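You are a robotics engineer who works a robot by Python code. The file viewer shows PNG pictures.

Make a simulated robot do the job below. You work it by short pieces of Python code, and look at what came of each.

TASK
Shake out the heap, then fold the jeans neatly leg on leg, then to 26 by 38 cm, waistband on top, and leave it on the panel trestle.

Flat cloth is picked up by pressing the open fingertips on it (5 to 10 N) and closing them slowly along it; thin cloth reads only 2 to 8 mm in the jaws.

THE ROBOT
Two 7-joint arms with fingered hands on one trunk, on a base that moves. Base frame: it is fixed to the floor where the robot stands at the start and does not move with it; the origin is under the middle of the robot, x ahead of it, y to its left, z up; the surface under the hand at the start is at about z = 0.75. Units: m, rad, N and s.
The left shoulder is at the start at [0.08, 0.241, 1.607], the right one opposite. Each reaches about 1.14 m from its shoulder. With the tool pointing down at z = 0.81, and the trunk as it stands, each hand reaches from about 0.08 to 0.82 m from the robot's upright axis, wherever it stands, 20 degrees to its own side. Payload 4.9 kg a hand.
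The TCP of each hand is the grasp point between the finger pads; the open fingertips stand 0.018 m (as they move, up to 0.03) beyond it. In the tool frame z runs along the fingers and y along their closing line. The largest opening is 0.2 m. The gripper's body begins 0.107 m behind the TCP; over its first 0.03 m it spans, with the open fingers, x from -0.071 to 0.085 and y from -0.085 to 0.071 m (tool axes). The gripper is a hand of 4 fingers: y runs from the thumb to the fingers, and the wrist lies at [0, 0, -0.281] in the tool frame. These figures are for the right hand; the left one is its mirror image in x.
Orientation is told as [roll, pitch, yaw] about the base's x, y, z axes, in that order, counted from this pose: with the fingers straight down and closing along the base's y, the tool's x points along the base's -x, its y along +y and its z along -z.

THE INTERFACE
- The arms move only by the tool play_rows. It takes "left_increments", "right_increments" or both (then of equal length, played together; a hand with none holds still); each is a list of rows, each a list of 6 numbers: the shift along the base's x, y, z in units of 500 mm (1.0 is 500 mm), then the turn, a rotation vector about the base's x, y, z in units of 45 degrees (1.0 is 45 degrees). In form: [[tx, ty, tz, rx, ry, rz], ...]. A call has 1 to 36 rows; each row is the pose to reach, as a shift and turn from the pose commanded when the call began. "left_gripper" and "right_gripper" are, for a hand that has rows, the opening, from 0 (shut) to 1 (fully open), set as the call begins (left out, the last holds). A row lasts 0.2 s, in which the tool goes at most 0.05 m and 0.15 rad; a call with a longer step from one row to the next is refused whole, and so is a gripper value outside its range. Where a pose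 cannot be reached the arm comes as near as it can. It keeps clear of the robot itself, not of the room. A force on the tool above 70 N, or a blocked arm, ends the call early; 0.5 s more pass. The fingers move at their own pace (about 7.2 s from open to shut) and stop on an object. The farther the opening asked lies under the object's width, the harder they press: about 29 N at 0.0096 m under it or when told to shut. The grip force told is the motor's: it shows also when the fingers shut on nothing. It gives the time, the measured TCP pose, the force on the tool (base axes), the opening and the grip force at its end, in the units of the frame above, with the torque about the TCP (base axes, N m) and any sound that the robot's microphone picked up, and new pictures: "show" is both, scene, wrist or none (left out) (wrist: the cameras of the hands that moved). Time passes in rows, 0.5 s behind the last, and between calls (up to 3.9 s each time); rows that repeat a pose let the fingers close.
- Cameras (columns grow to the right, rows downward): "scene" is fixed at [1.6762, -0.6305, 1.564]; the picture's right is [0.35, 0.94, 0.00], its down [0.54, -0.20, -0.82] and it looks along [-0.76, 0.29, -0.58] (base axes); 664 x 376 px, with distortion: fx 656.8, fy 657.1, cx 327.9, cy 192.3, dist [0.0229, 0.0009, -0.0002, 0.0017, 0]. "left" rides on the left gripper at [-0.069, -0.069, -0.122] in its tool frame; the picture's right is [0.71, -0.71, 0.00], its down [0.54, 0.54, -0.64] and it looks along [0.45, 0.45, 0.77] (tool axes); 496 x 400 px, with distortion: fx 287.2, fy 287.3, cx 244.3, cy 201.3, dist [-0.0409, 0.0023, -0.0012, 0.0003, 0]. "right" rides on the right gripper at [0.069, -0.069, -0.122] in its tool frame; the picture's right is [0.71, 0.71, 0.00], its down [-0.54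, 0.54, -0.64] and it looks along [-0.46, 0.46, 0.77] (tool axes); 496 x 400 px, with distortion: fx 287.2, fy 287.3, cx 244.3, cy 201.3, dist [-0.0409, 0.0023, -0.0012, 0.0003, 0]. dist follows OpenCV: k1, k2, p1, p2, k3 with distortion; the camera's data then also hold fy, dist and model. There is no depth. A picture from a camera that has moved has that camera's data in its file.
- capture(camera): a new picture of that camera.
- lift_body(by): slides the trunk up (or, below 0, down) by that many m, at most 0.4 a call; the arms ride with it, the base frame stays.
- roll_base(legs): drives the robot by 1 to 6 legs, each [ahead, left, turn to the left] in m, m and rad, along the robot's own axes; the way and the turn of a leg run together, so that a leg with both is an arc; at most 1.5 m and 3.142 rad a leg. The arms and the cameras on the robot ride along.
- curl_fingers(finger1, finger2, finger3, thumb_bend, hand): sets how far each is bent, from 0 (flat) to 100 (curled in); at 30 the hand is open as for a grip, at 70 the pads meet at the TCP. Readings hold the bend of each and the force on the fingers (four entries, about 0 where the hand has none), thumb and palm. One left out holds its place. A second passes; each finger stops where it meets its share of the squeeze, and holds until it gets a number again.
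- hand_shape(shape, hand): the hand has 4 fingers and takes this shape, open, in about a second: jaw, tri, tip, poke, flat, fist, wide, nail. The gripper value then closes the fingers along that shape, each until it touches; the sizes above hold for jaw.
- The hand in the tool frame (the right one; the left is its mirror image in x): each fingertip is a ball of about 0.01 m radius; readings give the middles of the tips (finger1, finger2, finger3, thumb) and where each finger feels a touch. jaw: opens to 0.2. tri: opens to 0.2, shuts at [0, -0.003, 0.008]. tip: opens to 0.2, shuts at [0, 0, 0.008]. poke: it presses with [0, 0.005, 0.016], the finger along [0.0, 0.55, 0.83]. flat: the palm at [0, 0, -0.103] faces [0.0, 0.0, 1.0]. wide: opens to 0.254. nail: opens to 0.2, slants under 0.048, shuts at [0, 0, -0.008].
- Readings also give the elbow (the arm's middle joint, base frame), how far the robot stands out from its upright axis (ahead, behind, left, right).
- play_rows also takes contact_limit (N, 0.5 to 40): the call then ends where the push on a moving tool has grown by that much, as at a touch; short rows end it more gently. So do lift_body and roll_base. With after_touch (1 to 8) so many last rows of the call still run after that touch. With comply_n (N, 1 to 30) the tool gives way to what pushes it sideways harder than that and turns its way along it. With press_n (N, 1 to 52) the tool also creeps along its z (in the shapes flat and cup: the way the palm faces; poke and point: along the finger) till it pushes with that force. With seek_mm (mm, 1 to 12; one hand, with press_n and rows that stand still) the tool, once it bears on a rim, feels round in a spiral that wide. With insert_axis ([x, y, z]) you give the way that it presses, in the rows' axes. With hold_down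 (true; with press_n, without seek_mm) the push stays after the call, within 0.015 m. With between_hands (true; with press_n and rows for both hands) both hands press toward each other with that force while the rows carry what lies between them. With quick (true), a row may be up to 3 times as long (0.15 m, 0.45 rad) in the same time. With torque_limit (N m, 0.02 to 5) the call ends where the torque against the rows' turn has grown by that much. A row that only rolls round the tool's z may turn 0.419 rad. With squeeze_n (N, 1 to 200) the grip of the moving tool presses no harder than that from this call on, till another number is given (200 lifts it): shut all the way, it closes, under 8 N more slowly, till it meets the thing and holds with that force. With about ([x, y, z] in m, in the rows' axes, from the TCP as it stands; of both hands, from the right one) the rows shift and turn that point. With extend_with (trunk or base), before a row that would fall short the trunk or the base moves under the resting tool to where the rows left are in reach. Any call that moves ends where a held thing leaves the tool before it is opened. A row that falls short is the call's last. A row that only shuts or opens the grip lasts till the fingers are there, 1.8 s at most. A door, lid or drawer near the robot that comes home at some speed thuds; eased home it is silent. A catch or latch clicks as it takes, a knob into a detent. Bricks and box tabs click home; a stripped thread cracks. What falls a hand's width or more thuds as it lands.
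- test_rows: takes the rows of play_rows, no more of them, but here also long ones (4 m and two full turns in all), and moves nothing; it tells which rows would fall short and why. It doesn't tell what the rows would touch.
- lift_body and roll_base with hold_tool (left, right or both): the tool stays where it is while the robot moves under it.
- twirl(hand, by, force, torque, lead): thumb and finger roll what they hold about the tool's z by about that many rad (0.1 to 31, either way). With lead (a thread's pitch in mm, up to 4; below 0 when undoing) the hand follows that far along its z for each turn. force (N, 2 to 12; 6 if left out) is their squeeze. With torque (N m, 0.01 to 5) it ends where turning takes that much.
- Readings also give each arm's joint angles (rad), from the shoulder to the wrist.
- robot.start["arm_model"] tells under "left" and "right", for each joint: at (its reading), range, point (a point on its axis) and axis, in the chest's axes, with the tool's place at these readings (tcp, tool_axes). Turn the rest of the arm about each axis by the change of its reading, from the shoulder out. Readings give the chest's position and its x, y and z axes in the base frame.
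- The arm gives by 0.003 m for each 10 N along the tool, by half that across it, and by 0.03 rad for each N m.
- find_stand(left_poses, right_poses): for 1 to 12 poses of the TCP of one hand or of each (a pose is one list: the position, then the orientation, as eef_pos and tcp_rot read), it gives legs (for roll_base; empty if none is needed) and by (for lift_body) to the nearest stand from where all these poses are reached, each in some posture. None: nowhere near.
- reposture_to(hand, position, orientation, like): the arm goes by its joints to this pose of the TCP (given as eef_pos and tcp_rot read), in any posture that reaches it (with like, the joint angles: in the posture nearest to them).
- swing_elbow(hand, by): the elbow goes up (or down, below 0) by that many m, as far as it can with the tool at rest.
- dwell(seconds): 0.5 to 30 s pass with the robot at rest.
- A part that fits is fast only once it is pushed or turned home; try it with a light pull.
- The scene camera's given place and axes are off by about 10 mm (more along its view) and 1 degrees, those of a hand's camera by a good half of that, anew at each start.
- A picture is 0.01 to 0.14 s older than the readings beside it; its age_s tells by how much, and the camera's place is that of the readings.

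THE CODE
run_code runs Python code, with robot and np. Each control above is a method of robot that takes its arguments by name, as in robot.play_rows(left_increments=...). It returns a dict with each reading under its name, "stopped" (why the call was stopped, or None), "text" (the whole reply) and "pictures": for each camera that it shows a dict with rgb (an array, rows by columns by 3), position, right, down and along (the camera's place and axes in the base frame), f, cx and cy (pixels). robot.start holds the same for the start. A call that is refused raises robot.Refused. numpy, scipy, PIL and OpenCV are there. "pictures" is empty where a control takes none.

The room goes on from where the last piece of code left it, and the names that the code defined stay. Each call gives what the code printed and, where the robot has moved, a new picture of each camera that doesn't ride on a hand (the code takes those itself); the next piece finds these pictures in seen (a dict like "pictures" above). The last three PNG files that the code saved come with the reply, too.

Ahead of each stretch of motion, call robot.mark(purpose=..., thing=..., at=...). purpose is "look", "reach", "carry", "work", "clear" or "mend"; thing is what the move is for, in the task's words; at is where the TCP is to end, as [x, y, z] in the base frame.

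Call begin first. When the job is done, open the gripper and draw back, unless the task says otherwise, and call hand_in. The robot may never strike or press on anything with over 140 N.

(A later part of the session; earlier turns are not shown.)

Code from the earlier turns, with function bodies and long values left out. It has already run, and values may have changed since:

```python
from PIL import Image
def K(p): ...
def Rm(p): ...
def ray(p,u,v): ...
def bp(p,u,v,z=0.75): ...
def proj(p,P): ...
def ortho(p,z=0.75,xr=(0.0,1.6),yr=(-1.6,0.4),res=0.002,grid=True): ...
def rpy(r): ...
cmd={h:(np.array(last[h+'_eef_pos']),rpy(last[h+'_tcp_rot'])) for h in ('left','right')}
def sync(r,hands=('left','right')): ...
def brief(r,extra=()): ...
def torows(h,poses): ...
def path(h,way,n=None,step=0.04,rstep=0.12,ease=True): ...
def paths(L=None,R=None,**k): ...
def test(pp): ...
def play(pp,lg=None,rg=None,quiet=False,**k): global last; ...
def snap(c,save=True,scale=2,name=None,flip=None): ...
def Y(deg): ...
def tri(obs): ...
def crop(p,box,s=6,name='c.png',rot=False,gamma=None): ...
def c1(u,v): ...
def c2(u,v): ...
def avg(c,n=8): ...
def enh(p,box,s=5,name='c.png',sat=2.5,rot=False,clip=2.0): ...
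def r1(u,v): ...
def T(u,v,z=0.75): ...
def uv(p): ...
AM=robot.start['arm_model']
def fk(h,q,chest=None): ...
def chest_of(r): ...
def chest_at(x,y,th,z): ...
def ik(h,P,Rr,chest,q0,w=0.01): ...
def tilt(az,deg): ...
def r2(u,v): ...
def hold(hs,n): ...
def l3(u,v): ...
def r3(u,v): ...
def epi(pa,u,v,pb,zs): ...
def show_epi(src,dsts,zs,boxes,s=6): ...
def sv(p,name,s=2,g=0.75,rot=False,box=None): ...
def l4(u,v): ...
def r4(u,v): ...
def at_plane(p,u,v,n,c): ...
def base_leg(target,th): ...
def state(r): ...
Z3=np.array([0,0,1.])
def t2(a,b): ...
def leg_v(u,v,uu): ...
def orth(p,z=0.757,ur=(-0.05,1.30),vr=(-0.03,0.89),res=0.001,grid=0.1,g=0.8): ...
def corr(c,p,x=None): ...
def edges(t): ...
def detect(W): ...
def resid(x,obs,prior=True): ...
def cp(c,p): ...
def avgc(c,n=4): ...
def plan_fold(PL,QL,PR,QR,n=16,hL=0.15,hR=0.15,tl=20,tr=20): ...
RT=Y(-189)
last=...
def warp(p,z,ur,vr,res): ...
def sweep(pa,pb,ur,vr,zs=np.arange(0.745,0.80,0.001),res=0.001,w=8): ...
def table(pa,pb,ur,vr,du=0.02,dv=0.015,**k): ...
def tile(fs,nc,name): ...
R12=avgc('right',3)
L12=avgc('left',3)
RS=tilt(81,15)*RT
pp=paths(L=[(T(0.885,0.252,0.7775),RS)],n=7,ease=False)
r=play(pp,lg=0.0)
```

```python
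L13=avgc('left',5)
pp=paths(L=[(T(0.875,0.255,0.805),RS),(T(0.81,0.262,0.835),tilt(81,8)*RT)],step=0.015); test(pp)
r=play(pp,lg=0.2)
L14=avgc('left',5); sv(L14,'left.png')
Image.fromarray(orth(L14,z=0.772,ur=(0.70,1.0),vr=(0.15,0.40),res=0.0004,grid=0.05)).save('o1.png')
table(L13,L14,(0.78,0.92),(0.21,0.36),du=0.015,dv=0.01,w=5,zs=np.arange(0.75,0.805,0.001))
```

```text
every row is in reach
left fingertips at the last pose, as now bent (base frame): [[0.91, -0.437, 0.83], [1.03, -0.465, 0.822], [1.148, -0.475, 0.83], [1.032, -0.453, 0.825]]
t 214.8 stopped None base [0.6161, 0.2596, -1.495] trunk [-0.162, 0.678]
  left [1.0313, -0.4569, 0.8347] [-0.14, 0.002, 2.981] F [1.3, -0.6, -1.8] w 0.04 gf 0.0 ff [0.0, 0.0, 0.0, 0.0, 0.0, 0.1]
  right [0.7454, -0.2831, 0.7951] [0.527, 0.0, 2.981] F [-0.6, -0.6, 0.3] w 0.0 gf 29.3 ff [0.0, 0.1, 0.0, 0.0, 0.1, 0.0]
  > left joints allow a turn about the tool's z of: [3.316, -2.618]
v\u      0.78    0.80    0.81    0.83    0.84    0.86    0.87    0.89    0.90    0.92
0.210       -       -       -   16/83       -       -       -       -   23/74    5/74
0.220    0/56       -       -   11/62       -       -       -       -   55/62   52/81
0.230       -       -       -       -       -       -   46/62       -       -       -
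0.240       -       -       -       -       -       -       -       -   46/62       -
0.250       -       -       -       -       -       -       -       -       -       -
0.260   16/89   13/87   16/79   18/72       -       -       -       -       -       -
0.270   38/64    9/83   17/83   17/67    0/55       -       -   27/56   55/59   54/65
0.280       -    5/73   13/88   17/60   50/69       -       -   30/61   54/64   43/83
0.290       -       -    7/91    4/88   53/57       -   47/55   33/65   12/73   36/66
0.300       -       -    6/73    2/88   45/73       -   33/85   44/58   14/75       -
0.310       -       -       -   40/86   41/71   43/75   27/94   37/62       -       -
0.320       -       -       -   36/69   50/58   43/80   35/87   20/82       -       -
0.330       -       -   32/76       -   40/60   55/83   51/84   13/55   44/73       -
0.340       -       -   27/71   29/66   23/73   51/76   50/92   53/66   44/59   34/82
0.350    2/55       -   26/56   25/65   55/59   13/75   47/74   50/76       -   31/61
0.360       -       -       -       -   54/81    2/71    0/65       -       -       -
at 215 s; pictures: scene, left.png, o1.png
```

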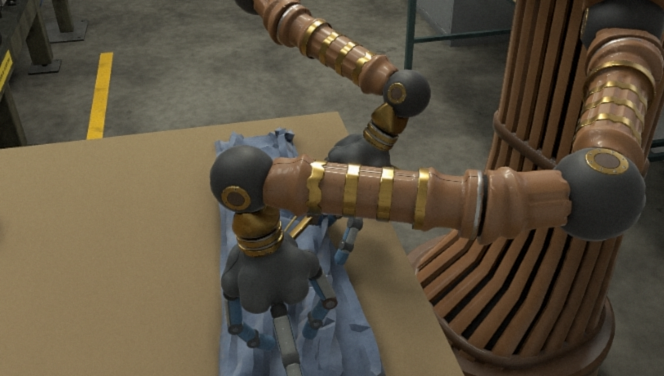

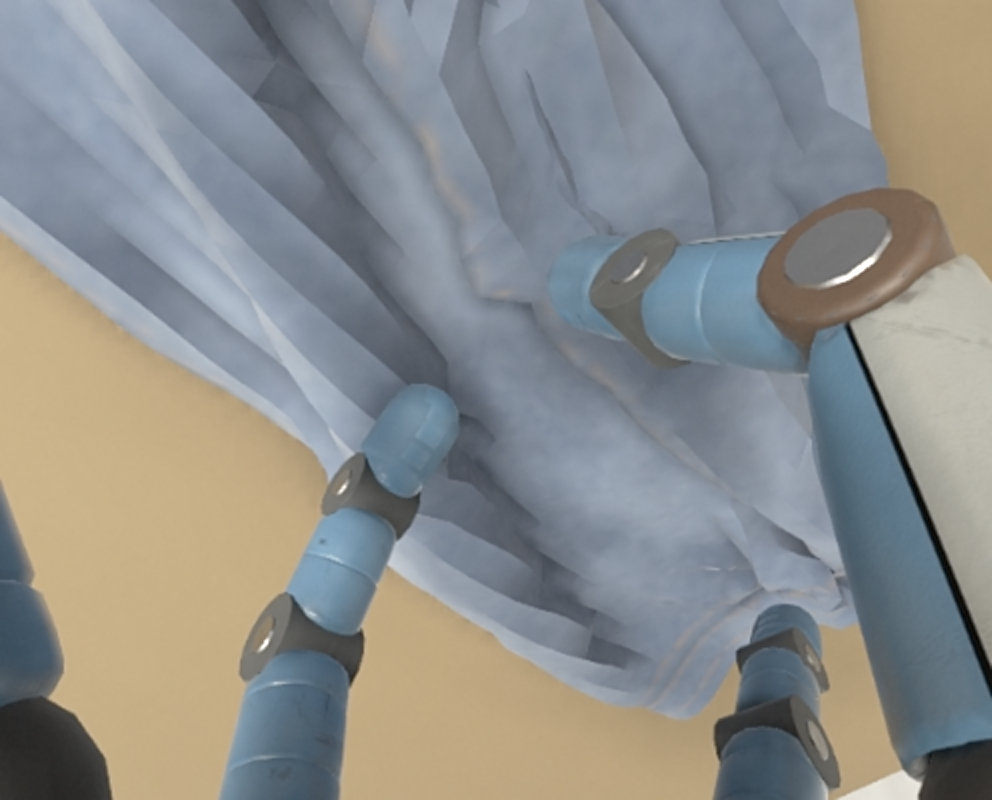

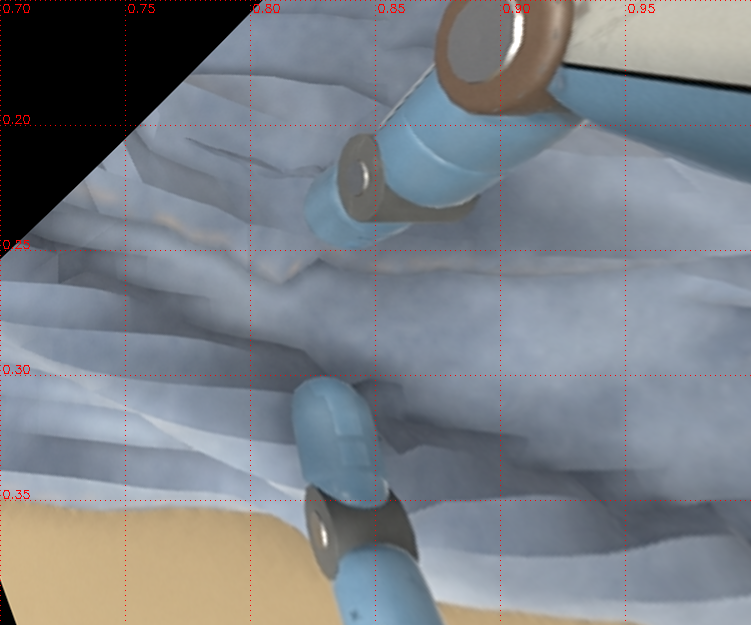

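```python
RS2=tilt(81,8)*Y(-195)
pp=paths(L=[(T(0.765,0.243,0.818),RS2)],step=0.015); test(pp)
r=play(pp)
L15=avgc('left',6); enh(L15,(60,0,360,260),4,'left.png',sat=3)
Image.fromarray(orth(L15,z=0.775,ur=(0.68,0.92),vr=(0.15,0.38),res=0.0003,grid=0.05)).save('o1.png')
table(L15,L14,(0.73,0.85),(0.20,0.35),du=0.015,dv=0.01,w=5,zs=np.arange(0.75,0.805,0.001))
```

```text
every row is in reach
left fingertips at the last pose, as now bent (base frame): [[0.848, -0.395, 0.832], [0.982, -0.458, 0.806], [1.129, -0.47, 0.827], [0.997, -0.401, 0.814]]
t 216.2 stopped None base [0.6161, 0.2596, -1.495] trunk [-0.162, 0.678]
  left [0.9897, -0.4313, 0.8171] [-0.143, -0.014, 2.885] F [1.1, -0.5, -2.2] w 0.04 gf 0.1 ff [0.1, 0.0, 0.0, 0.0, 0.1, 0.0]
  right [0.7455, -0.283, 0.7951] [0.527, 0.0, 2.981] F [-0.6, -0.6, 0.3] w 0.0 gf 28.9 ff [0.0, 0.1, 0.0, 0.1, 0.0, 0.0]
  > left joints allow a turn about the tool's z of: [3.316, -2.618]
v\u      0.73    0.74    0.76    0.78    0.79    0.81    0.82    0.84    0.85
0.200       -       -       -   13/81       -       -       -       -       -
0.210       -       -       -    0/67   55/59   35/81    9/82   40/60       -
0.220       -   37/76   29/56    0/64       -   38/69   29/66       -       -
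0.230       -   34/80   36/91   42/77   35/63       -   55/56   44/64   26/61
0.240   19/65   21/80   27/89   31/84   30/78    1/72   55/70   43/60       -
0.250    8/88   13/96   18/94   29/94   28/90   26/81   19/81   17/79       -
0.260   38/89   14/91   10/93    8/92   23/93   21/89   18/89   16/93   16/78
0.270   31/78   28/90    5/92    0/91    0/77   16/96   18/93   14/89    7/87
0.280       -       -   11/68    0/72   53/60   10/92   13/94   46/78   55/79
0.290       -       -   37/73   51/59   44/87   38/92    7/97    3/80    3/79
0.300   27/71   36/64       -       -   41/77   32/65    0/83    0/79   47/57
0.310   17/88   20/78       -       -   53/61   45/67   35/65       -   40/88
0.320   14/97   15/95       -       -       -   39/69   28/61   21/72   40/85
0.330   14/99   13/98    3/71       -       -   30/61       -    9/82   37/75
0.340   24/97   23/95       -       -       -   41/63       -    3/72   31/70
0.350   21/93   20/92   19/80   54/59       -   28/56       -    0/56       -
at 216 s; pictures: scene, left.png, o1.png
```

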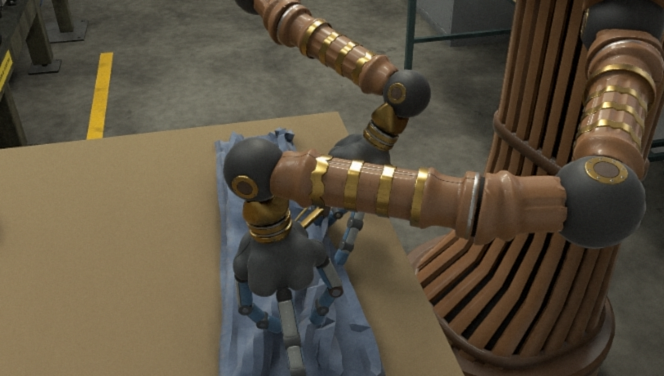

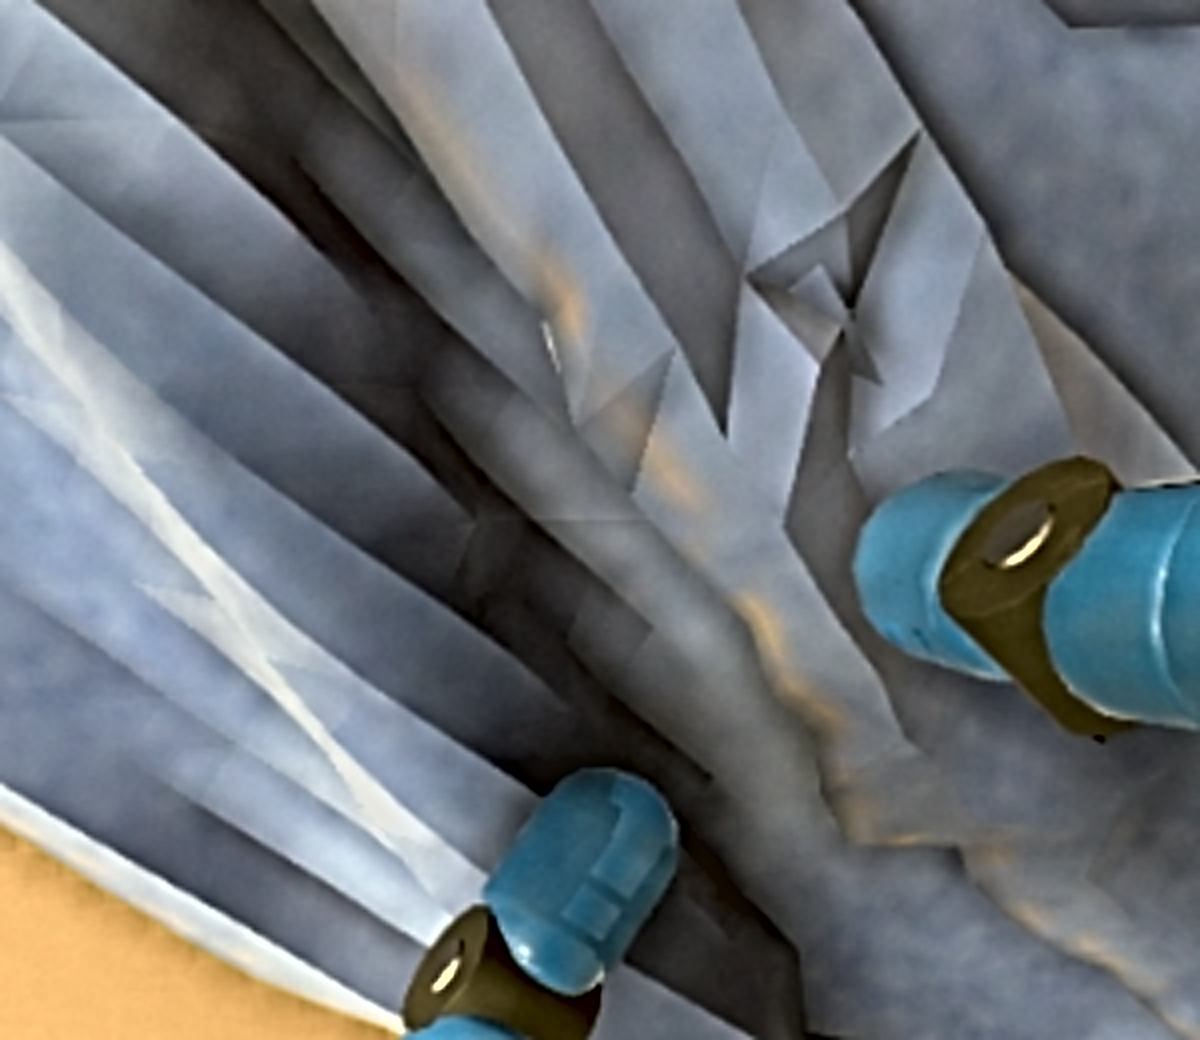

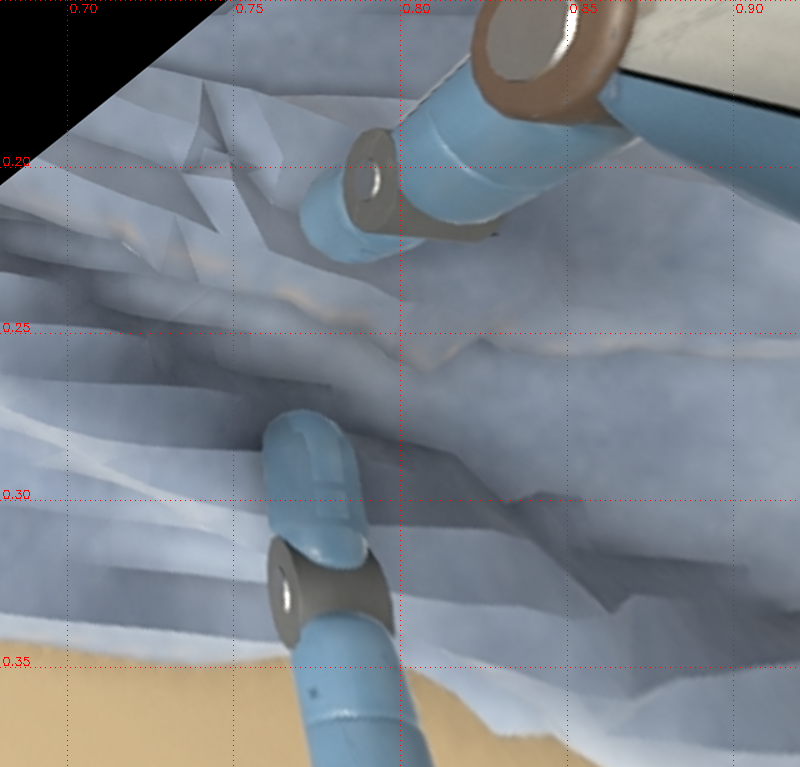

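```python
RS2=tilt(75,14)*Y(-197)
pp=paths(L=[(T(0.772,0.241,0.7845),RS2)],step=0.015); test(pp)
r=play(pp,quiet=True); sv(snap('left',False),'c1.png',s=2,box=(80,20,420,300))
pp=paths(L=[(T(0.774,0.234,0.780),RS2)],n=7,ease=False); pp['left']+=[pp['left'][-1]]*2
r=play(pp,lg=0.0); print(r['left_fingertips']); sv(snap('left',False),'c2.png',s=2,box=(80,20,420,300)); tile(['c1.png','c2.png'],2,'t.png')
```

```text
every row is in reach
left fingertips at the last pose, as now bent (base frame): [[0.856, -0.391, 0.798], [0.989, -0.455, 0.769], [1.135, -0.475, 0.795], [1.006, -0.4, 0.783]]
t 219.7 stopped None base [0.6161, 0.2596, -1.495] trunk [-0.162, 0.678]
  left [0.9996, -0.424, 0.7803] [-0.243, -0.012, 2.845] F [-0.1, -0.5, 1.7] w 0.0 gf 29.4 ff [0.1, 0.1, 0.0, 0.0, 0.1, 0.0]
  right [0.7454, -0.2831, 0.795] [0.527, 0.0, 2.981] F [-0.1, -0.7, 0.3] w 0.0 gf 28.9 ff [0.1, 0.0, 0.0, 0.0, 0.1, 0.1]
  > left joints allow a turn about the tool's z of: [3.142, -2.618]
[[-0.1346, 0.0007, -0.0039], [-0.0004, 0.0069, 0.0116], [0.1314, 0.0008, -0.001], [-0.0004, -0.0104, 0.0099]]
at 220 s; pictures: scene, c1.png, c2.png, t.png
```

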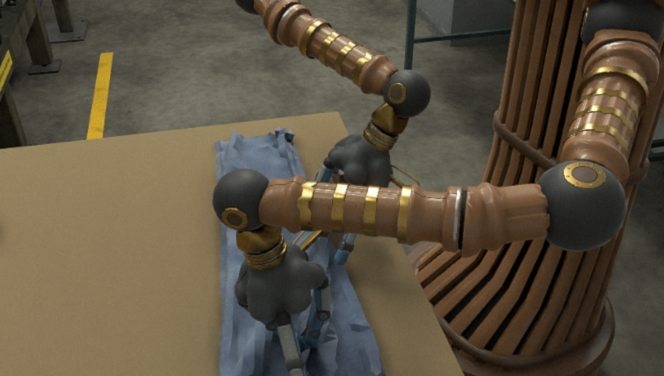

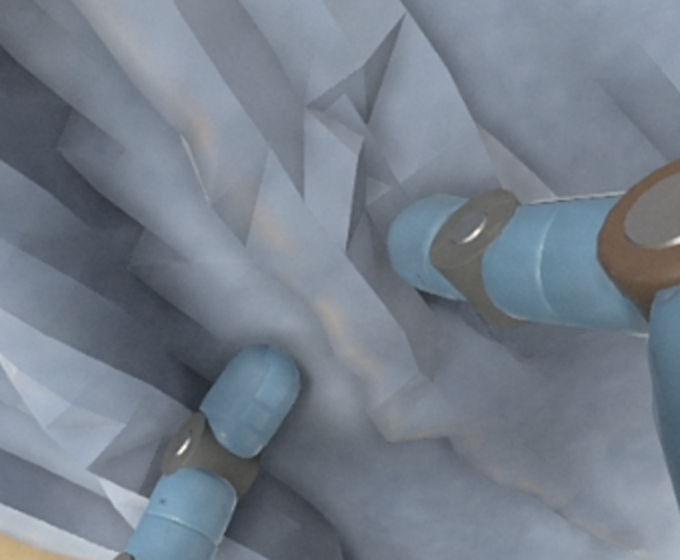

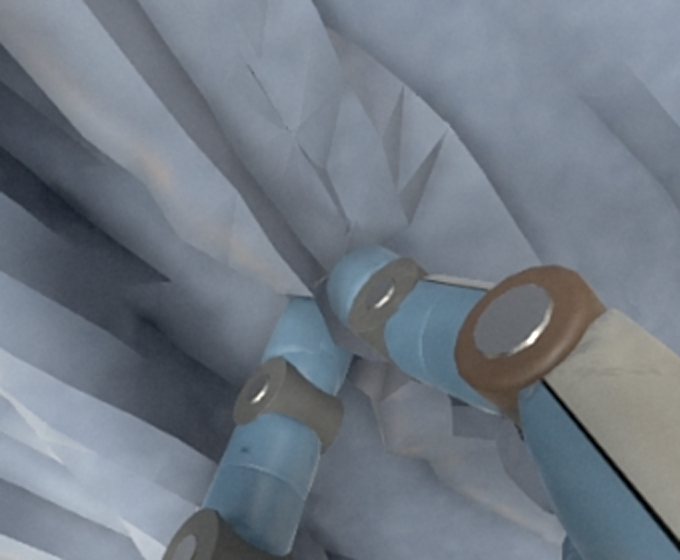

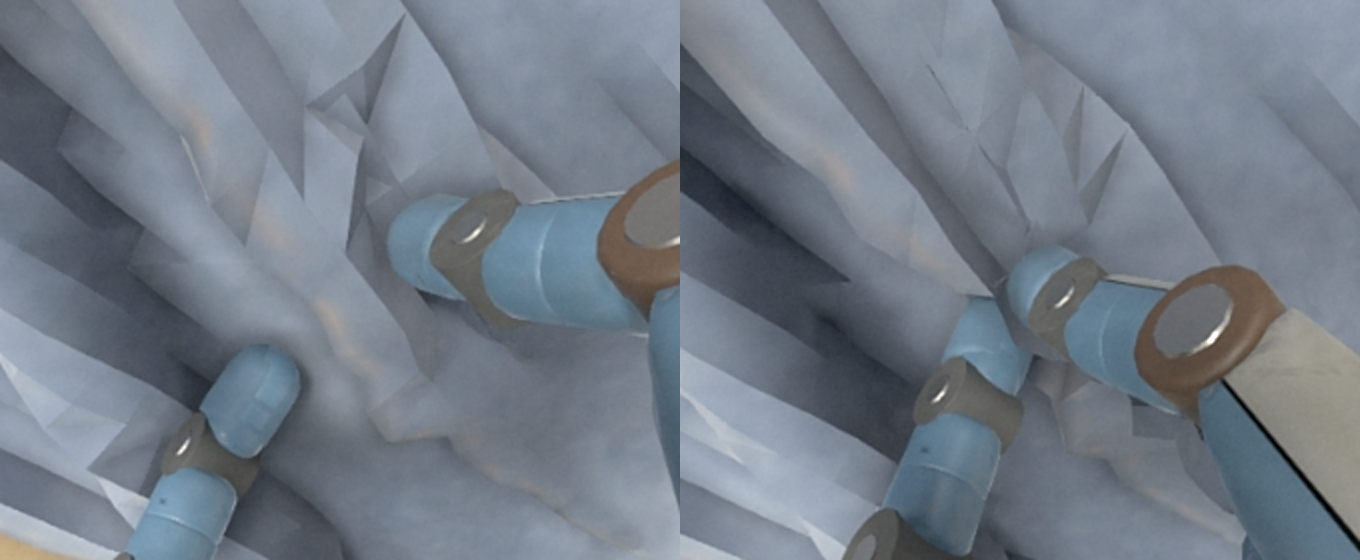

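```python
pR=[cmd['right']]*3+path('right',[(T(0.50,0.128,0.82),tilt(-99,28)*RT),(T(0.47,0.15,0.89),tilt(-99,15)*RT),(T(0.36,0.2,0.97),RT)],step=0.022)
pL=path('left',[(T(0.774,0.215,0.82),RT),(T(0.776,0.17,0.835),tilt(-99,14)*RT),(T(0.778,0.138,0.818),tilt(-99,26)*RT),(T(0.78,0.122,0.80),tilt(-99,32)*RT)],step=0.014)
pL=[cmd['left']]*4+pL; n=max(len(pL),len(pR)); pad=lambda p,n:p+[p[-1]]*(n-len(p))
pp={'left':pad(pL,n),'right':pad(pR,n)}; test(pp)
robot.mark(purpose='mend',thing='turn out the hip edge of the upper leg',at=list(T(0.78,0.122,0.80)))
r=play(pp,rg=0.25); print(r['left_fingertips'])
R16=avgc('right',3); L16=avgc('left',3); S16=avgc('scene',3); sv(R16,'right.png'); sv(L16,'left.png'); sv(S16,'scene.png',s=3,box=(120,60,480,376))
```

```text
every row is in reach
left fingertips at the last pose, as now bent (base frame): [[0.898, -0.294, 0.799], [1.021, -0.326, 0.793], [1.152, -0.334, 0.8], [1.024, -0.311, 0.785]]
right fingertips at the last pose, as now bent (base frame): [[0.711, -0.343, 0.964], [0.594, -0.34, 0.958], [0.482, -0.307, 0.963], [0.597, -0.323, 0.961]]
t 224.6 stopped None base [0.6161, 0.2596, -1.495] trunk [-0.162, 0.678]
  left [1.023, -0.3145, 0.7995] [0.553, -0.005, 2.983] F [-0.4, -2.7, -0.8] w 0.0 gf 28.4 ff [0.0, 0.0, 0.0, 0.0, 0.0, 0.0]
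  right [0.5969, -0.3255, 0.9707] [-0.004, -0.002, 2.986] F [0.0, -1.4, -0.1] w 0.0515 gf 0.2 ff [0.0, 0.1, 0.0, 0.0, 0.0, 0.0]
  > left joints allow a turn about the tool's z of: [3.491, -3.142]
  > right joints allow a turn about the tool's z of: [1.396, -4.538]
[[-0.1149, -0.0006, 0.0059], [-0.0015, 0.0073, 0.0122], [0.1151, 0.0006, 0.0061], [0.0004, -0.0089, 0.0103]]
at 225 s; pictures: scene, right.png, left.png, scene.png
```

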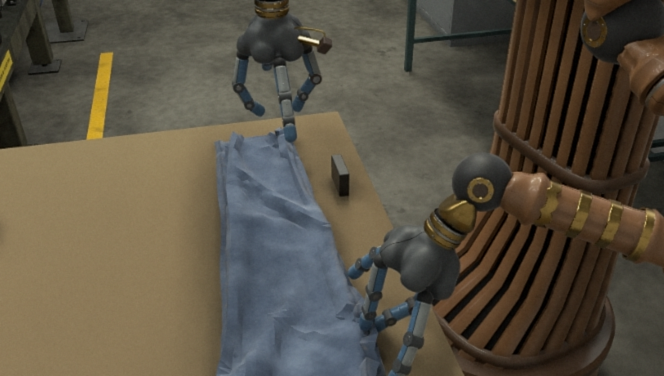

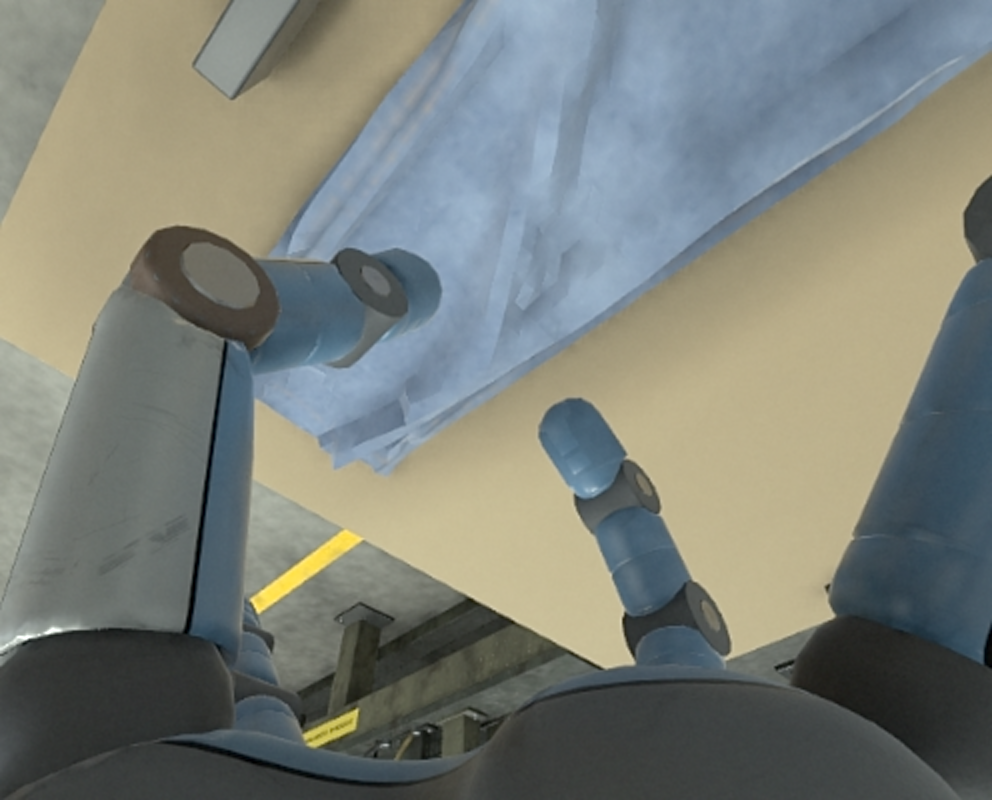

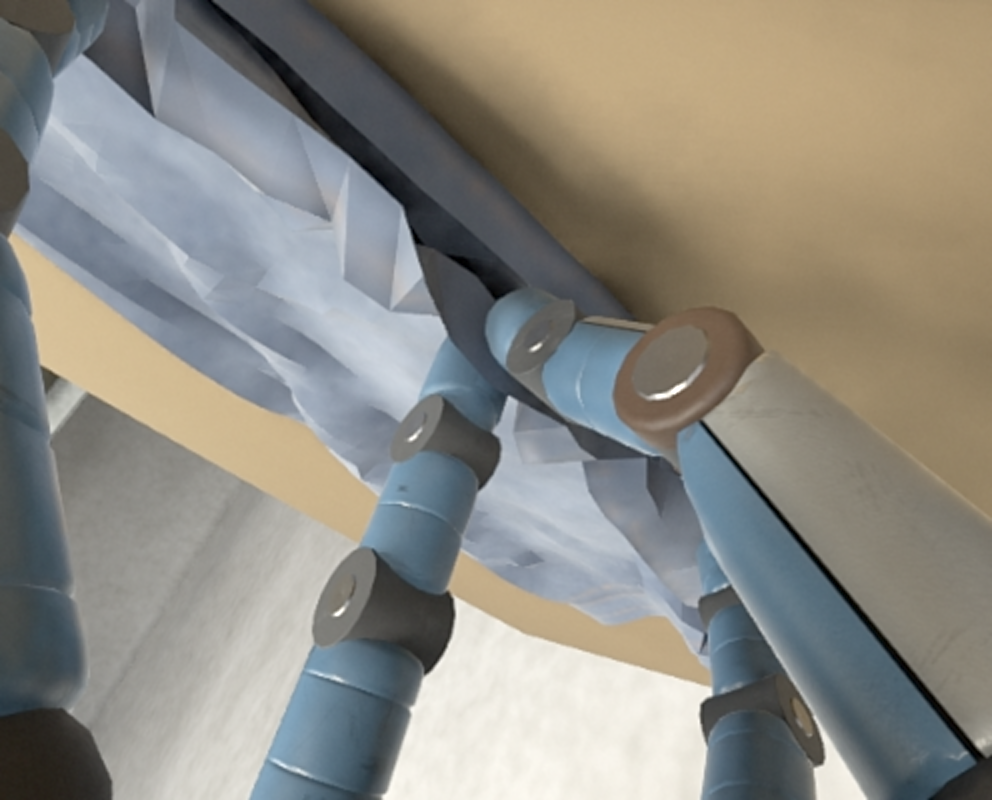

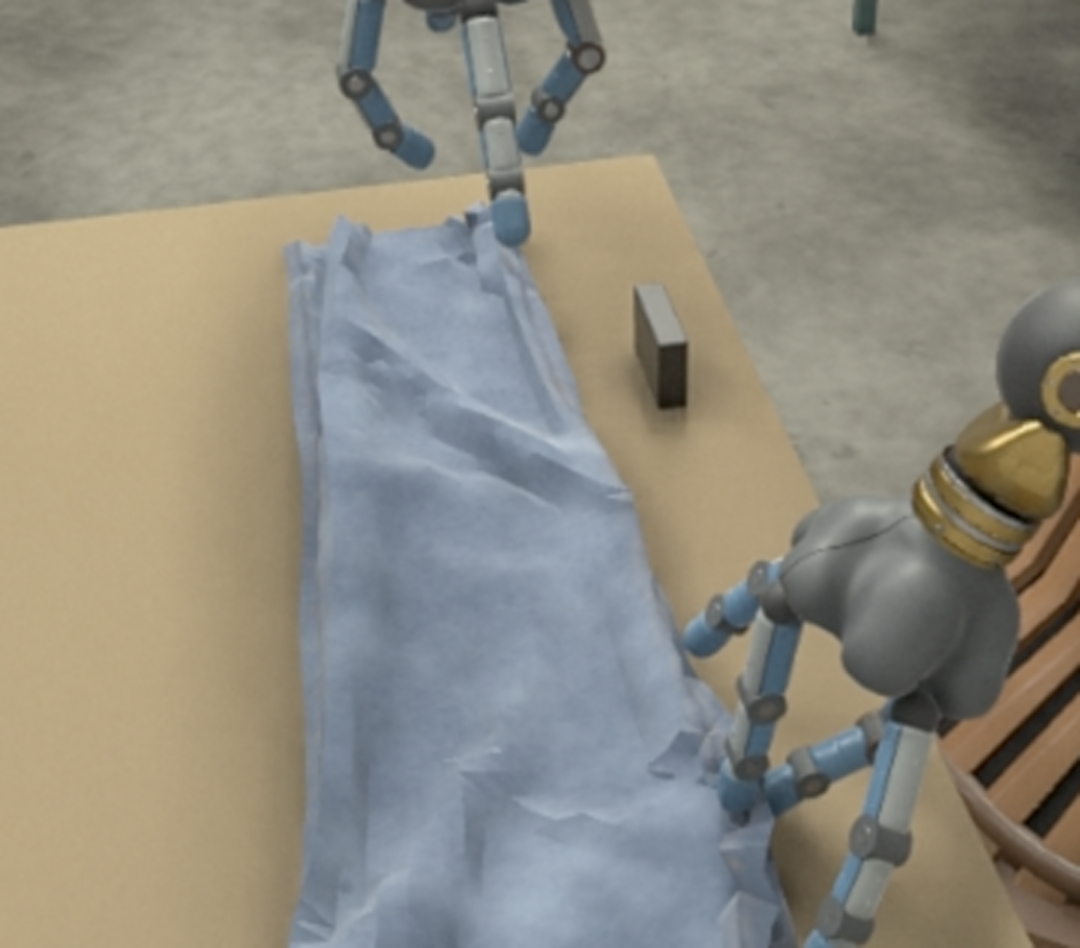

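```python
pL=path('left',[(T(0.78,0.117,0.793),tilt(-99,32)*RT)],n=2); pL+=[pL[-1]]*3
c0=cmd['left']; cmd['left']=pL[-1]
pL+=path('left',[(T(0.78,0.10,0.82),tilt(-99,30)*RT),(T(0.82,0.10,0.90),tilt(-99,15)*Y(-200)),(T(0.93,0.17,1.02),Y(-230))],step=0.025); cmd['left']=c0
pR=path('right',[(T(0.17,0.22,0.95),Y(-99))],n=len(pL))
pp={'left':pL,'right':pR}; test(pp)
robot.mark(purpose='clear',thing='the hip edge of the jeans',at=list(T(0.93,0.17,1.02)))
r=play(pp,lg=0.5,rg=0.35); state(r)
R17=avgc('right',5); L17=avgc('left',5); S17=avgc('scene',4); sv(L17,'left.png')
Image.fromarray(orth(L17,z=0.765,ur=(0.6,1.2),vr=(0.08,0.47),res=0.0005,grid=0.05)).save('o1.png')
Image.fromarray(orth(R17,z=0.762,ur=(0.05,0.65),vr=(0.08,0.47),res=0.0005,grid=0.05)).save('o2.png')
```

```text
every row is in reach
left fingertips at the last pose, as now bent (base frame): [[1.09, -0.297, 1.013], [1.157, -0.388, 1.007], [1.238, -0.473, 1.014], [1.171, -0.379, 1.009]]
right fingertips at the last pose, as now bent (base frame): [[0.429, -0.171, 0.963], [0.44, -0.321, 0.942], [0.383, -0.459, 0.963], [0.371, -0.31, 0.942]]
t 228.9 stopped None base [0.6161, 0.2596, -1.495] trunk [-0.162, 0.678]
  left [1.1637, -0.3847, 1.0201] [0.002, -0.003, 2.267] F [-1.3, 0.2, -1.0] w 0.0997 gf 0.1 ff [0.0, 0.0, 0.1, 0.0, 0.1, 0.0]
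  right [0.4054, -0.3154, 0.9501] [0.003, -0.002, -1.73] F [0.1, -0.8, 0.6] w 0.0709 gf 0.0 ff [0.1, 0.0, 0.0, 0.1, 0.0, 0.0]
  > left joints allow a turn about the tool's z of: [2.443, -3.491]
  > right joints allow a turn about the tool's z of: [3.316, -2.793]
axis uv [ 0.288 -0.381] heading -85.7 L [0.93  0.169] 1.0201 R [0.17 0.22] 0.9501 chest z 1.1448
at 229 s; pictures: scene, left.png, o1.png, o2.png
```

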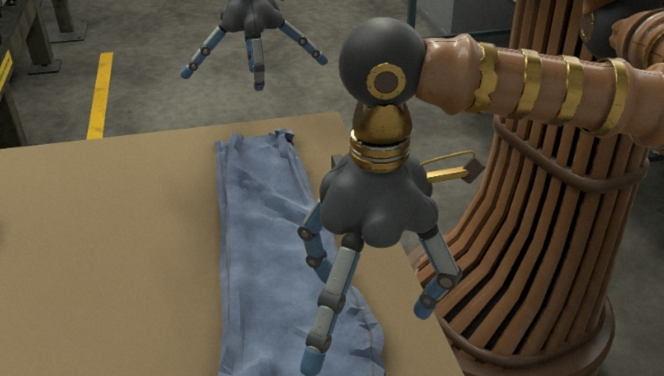

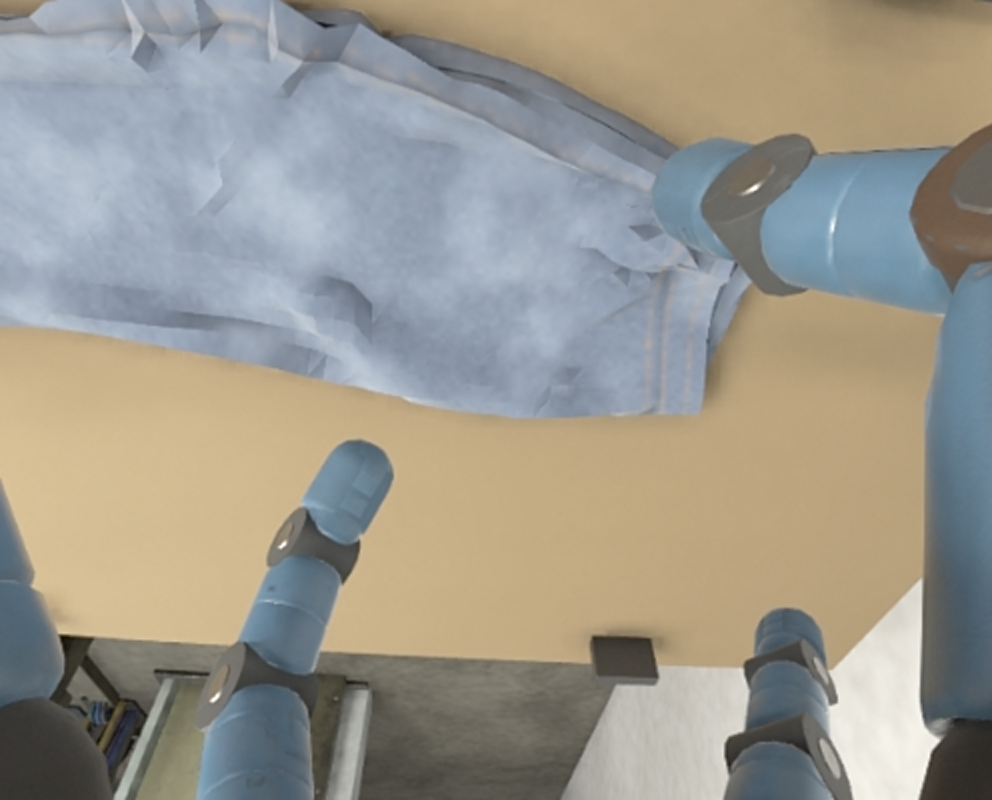

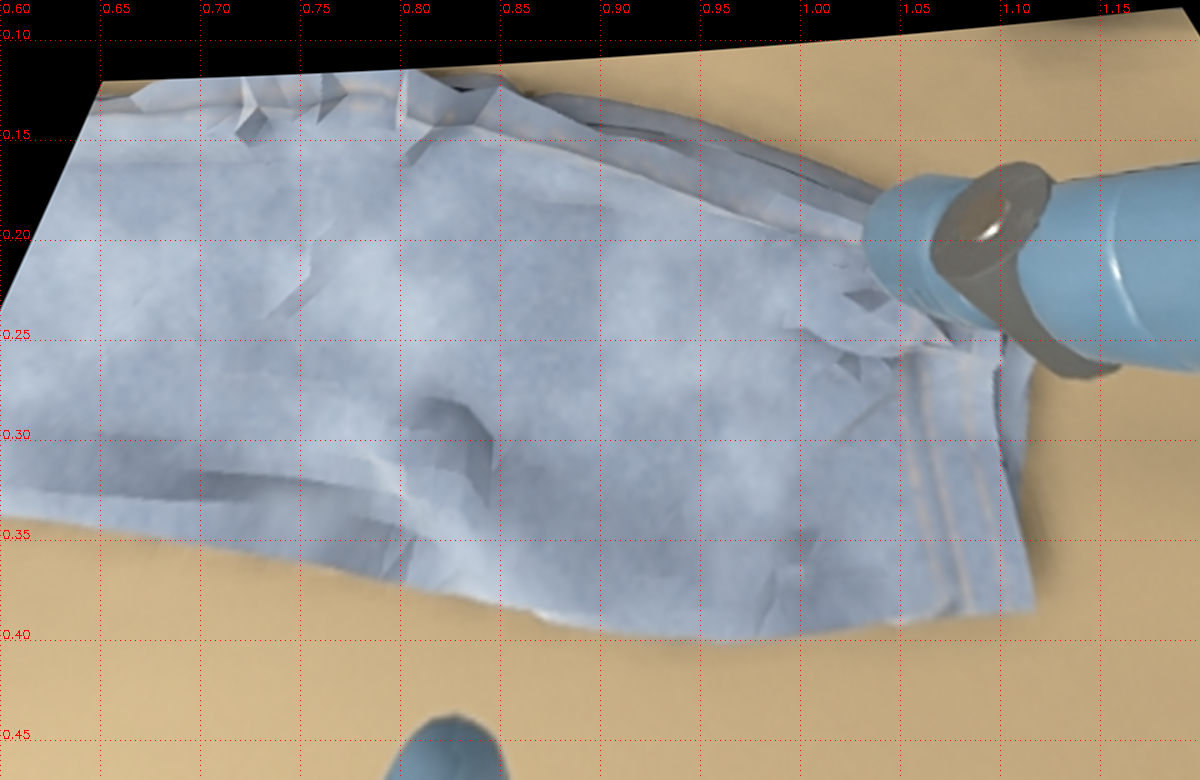

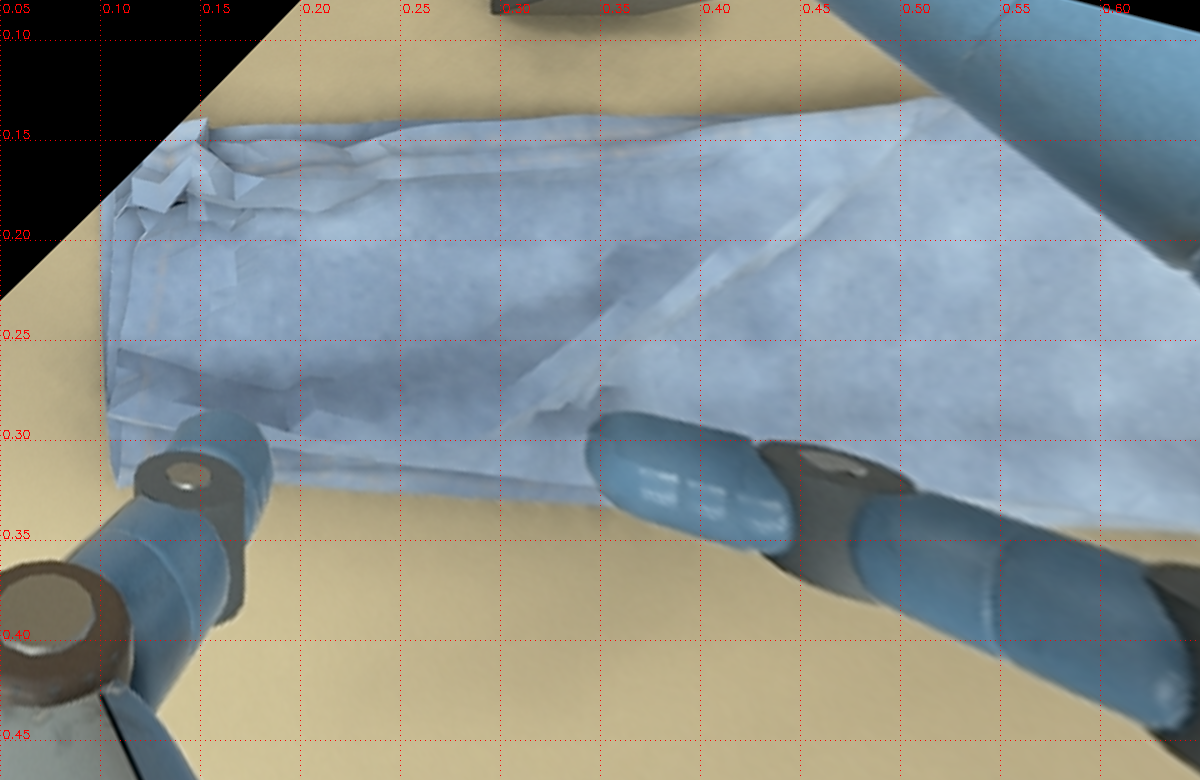

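```python
x,y=T(0.29,-0.25)[:2]
def arc(P0,P1,hh,yaw,az,tl,n=14):
    o=[]
    for t in np.linspace(0,1,n+1):
        c=(1-np.cos(np.pi*t))/2; o.append((P0+(P1-P0)*c+Z3*hh*np.sin(np.pi*t),tilt(az,tl*min(1,t*1.2))*Y(yaw)))
    return o
for hd in (-70,-76,-82,-88):
    ch=chest_at(x,y,np.radians(hd),1.2 )
    for cz in (1.145,1.25):
        ch=chest_at(x,y,np.radians(hd),cz); s_=f'{hd} {cz}'
        for h,pth in (('right',arc(T(0.145,0.235,0.775),T(0.63,0.24,0.82),0.2,-99,171,42)),('left',arc(T(1.07,0.31,0.78),T(0.44,0.28,0.84),0.27,-279,-9,45))):
            q=np.array(last[h+'_joint angles']); em=0; mg=9; rg_=np.array(AM[h]['range'])
            for i,(P_,R_) in enumerate(pth):
                q,e1,e2,el=ik(h,P_,R_,ch,q); em=max(em,e1+0.1*e2); mg=min(mg,np.min(np.minimum(q-rg_[:,0],rg_[:,1]-q)))
            s_+=f' | {h} err {em:.3f} margin {mg:.2f} {q.round(1)}'
        print(s_)
```

```text
-70 1.145 | right err 0.023 margin 0.05 [-0.2  1.7 -2.1  1.1  2.  -1.9  0.1] | left err 0.000 margin 0.05 [-0.3  1.8 -2.   1.6  1.6 -1.9 -0.3]
-70 1.25 | right err 0.008 margin 0.05 [-0.2  1.5 -2.   1.   1.8 -1.9  0.1] | left err 0.000 margin 0.05 [-0.3  1.5 -2.   1.5  1.4 -1.9 -0.2]
-76 1.145 | right err 0.008 margin 0.05 [-0.3  1.7 -2.1  1.   2.  -1.9  0. ] | left err 0.000 margin 0.05 [-0.2  1.8 -2.   1.7  1.6 -1.9 -0.2]
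-76 1.25 | right err 0.000 margin 0.05 [-0.4  1.5 -2.   0.8  1.8 -1.9  0. ] | left err 0.000 margin 0.05 [-0.2  1.6 -2.   1.6  1.4 -1.9 -0.2]
-82 1.145 | right err 0.000 margin 0.05 [-0.5  1.7 -2.2  0.8  2.1 -1.9 -0.1] | left err 0.000 margin 0.05 [-0.1  1.8 -2.   1.7  1.6 -1.9 -0.1]
-82 1.25 | right err 0.000 margin 0.05 [-0.5  1.4 -2.1  0.7  1.8 -1.9 -0.1] | left err 0.000 margin 0.05 [-0.1  1.6 -2.1  1.6  1.4 -1.9 -0.1]
-88 1.145 | right err 0.000 margin 0.05 [-0.7  1.6 -2.3  0.7  2.1 -1.9 -0.2] | left err 0.000 margin 0.05 [ 0.   1.8 -2.   1.8  1.6 -1.9 -0.1]
-88 1.25 | right err 0.000 margin 0.05 [-0.8  1.4 -2.1  0.3  1.8 -1.9 -0.3] | left err 0.000 margin 0.05 [ 0.   1.6 -2.1  1.7  1.5 -1.9 -0. ]
at 229 s; pictures: none, as the robot has not moved
```

```python
robot.mark(purpose='reach',thing='the hems of the jeans',at=list(T(0.144,0.235,0.776)))
leg=base_leg(T(0.288,-0.256),np.radians(-82)); print(leg)
r=robot.roll_base(legs=[leg],hold_tool='both'); last=r; sync(r); state(r); print(r['stopped'])
RH=Y(-99)
pp=paths(L=[(T(1.09,0.28,0.99),Y(-279))],R=[(T(0.144,0.235,0.82),RH)]); test(pp)
r=play(pp,rg=0.27,lg=0.35); print(r['right_joint angles'])
R18=avgc('right',5); L18=avgc('left',5); sv(R18,'right.png'); sv(L18,'left.png')
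Image.fromarray(orth(R18,z=0.762,ur=(0.05,0.30),vr=(0.12,0.35),res=0.0003,grid=0.05)).save('o1.png')
table(R17,R18,(0.09,0.21),(0.19,0.29),du=0.015,dv=0.015,w=5,zs=np.arange(0.748,0.80,0.001))
```

```text
[0.12100106455663234, -0.03279994590092609, 0.06383001336464988]
axis uv [ 0.293 -0.255] heading -81.9 L [0.929 0.169] 1.0202 R [0.17  0.219] 0.9511 chest z 1.1447
None
every row is in reach
left fingertips at the last pose, as now bent (base frame): [[1.328, -0.376, 1.002], [1.246, -0.51, 0.982], [1.282, -0.663, 1.003], [1.364, -0.528, 0.981]]
right fingertips at the last pose, as now bent (base frame): [[0.4, -0.182, 0.832], [0.421, -0.333, 0.812], [0.355, -0.471, 0.833], [0.333, -0.319, 0.812]]
t 234.3 stopped None base [0.6011, 0.1337, -1.43] trunk [-0.163, 0.677]
  left [1.305, -0.5183, 0.9895] [0.003, -0.003, 1.414] F [-1.5, -0.1, -0.6] w 0.0684 gf 0.0 ff [0.0, 0.0, 0.0, 0.0, 0.1, 0.0]
  right [0.3776, -0.3262, 0.8202] [0.005, 0.002, -1.724] F [-0.5, 0.3, 0.7] w 0.0547 gf 0.1 ff [0.0, 0.1, 0.1, 0.1, 0.0, 0.0]
  > left joints allow a turn about the tool's z of: [1.222, -4.712]
  > right joints allow a turn about the tool's z of: [3.142, -2.967]
[1.304, 1.419, -1.637, 2.508, 1.426, -1.648, -0.075]
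v\u      0.09    0.10    0.12    0.14    0.15    0.16    0.18    0.20    0.21
0.190       -       -   23/73   26/73   26/86   23/68   17/94   -2/87   26/93
0.205       -   12/66   13/61   17/60   14/90   16/85   14/73    9/72       -
0.220   13/58   10/91   12/94   11/82   12/85   12/84       -   10/67   11/78
0.235    6/96    8/88    9/78   23/72   13/58   13/82   11/63    8/78       -
0.250   -2/82       -       -   34/81   14/86    8/84    9/94   10/80       -
0.265   -2/59       -       -   29/78   13/94   17/88    0/79   18/88   48/69
0.280       -       -       -   24/76       -    4/74    4/78   32/93   33/90
at 234 s; pictures: scene, right.png, left.png, o1.png
```

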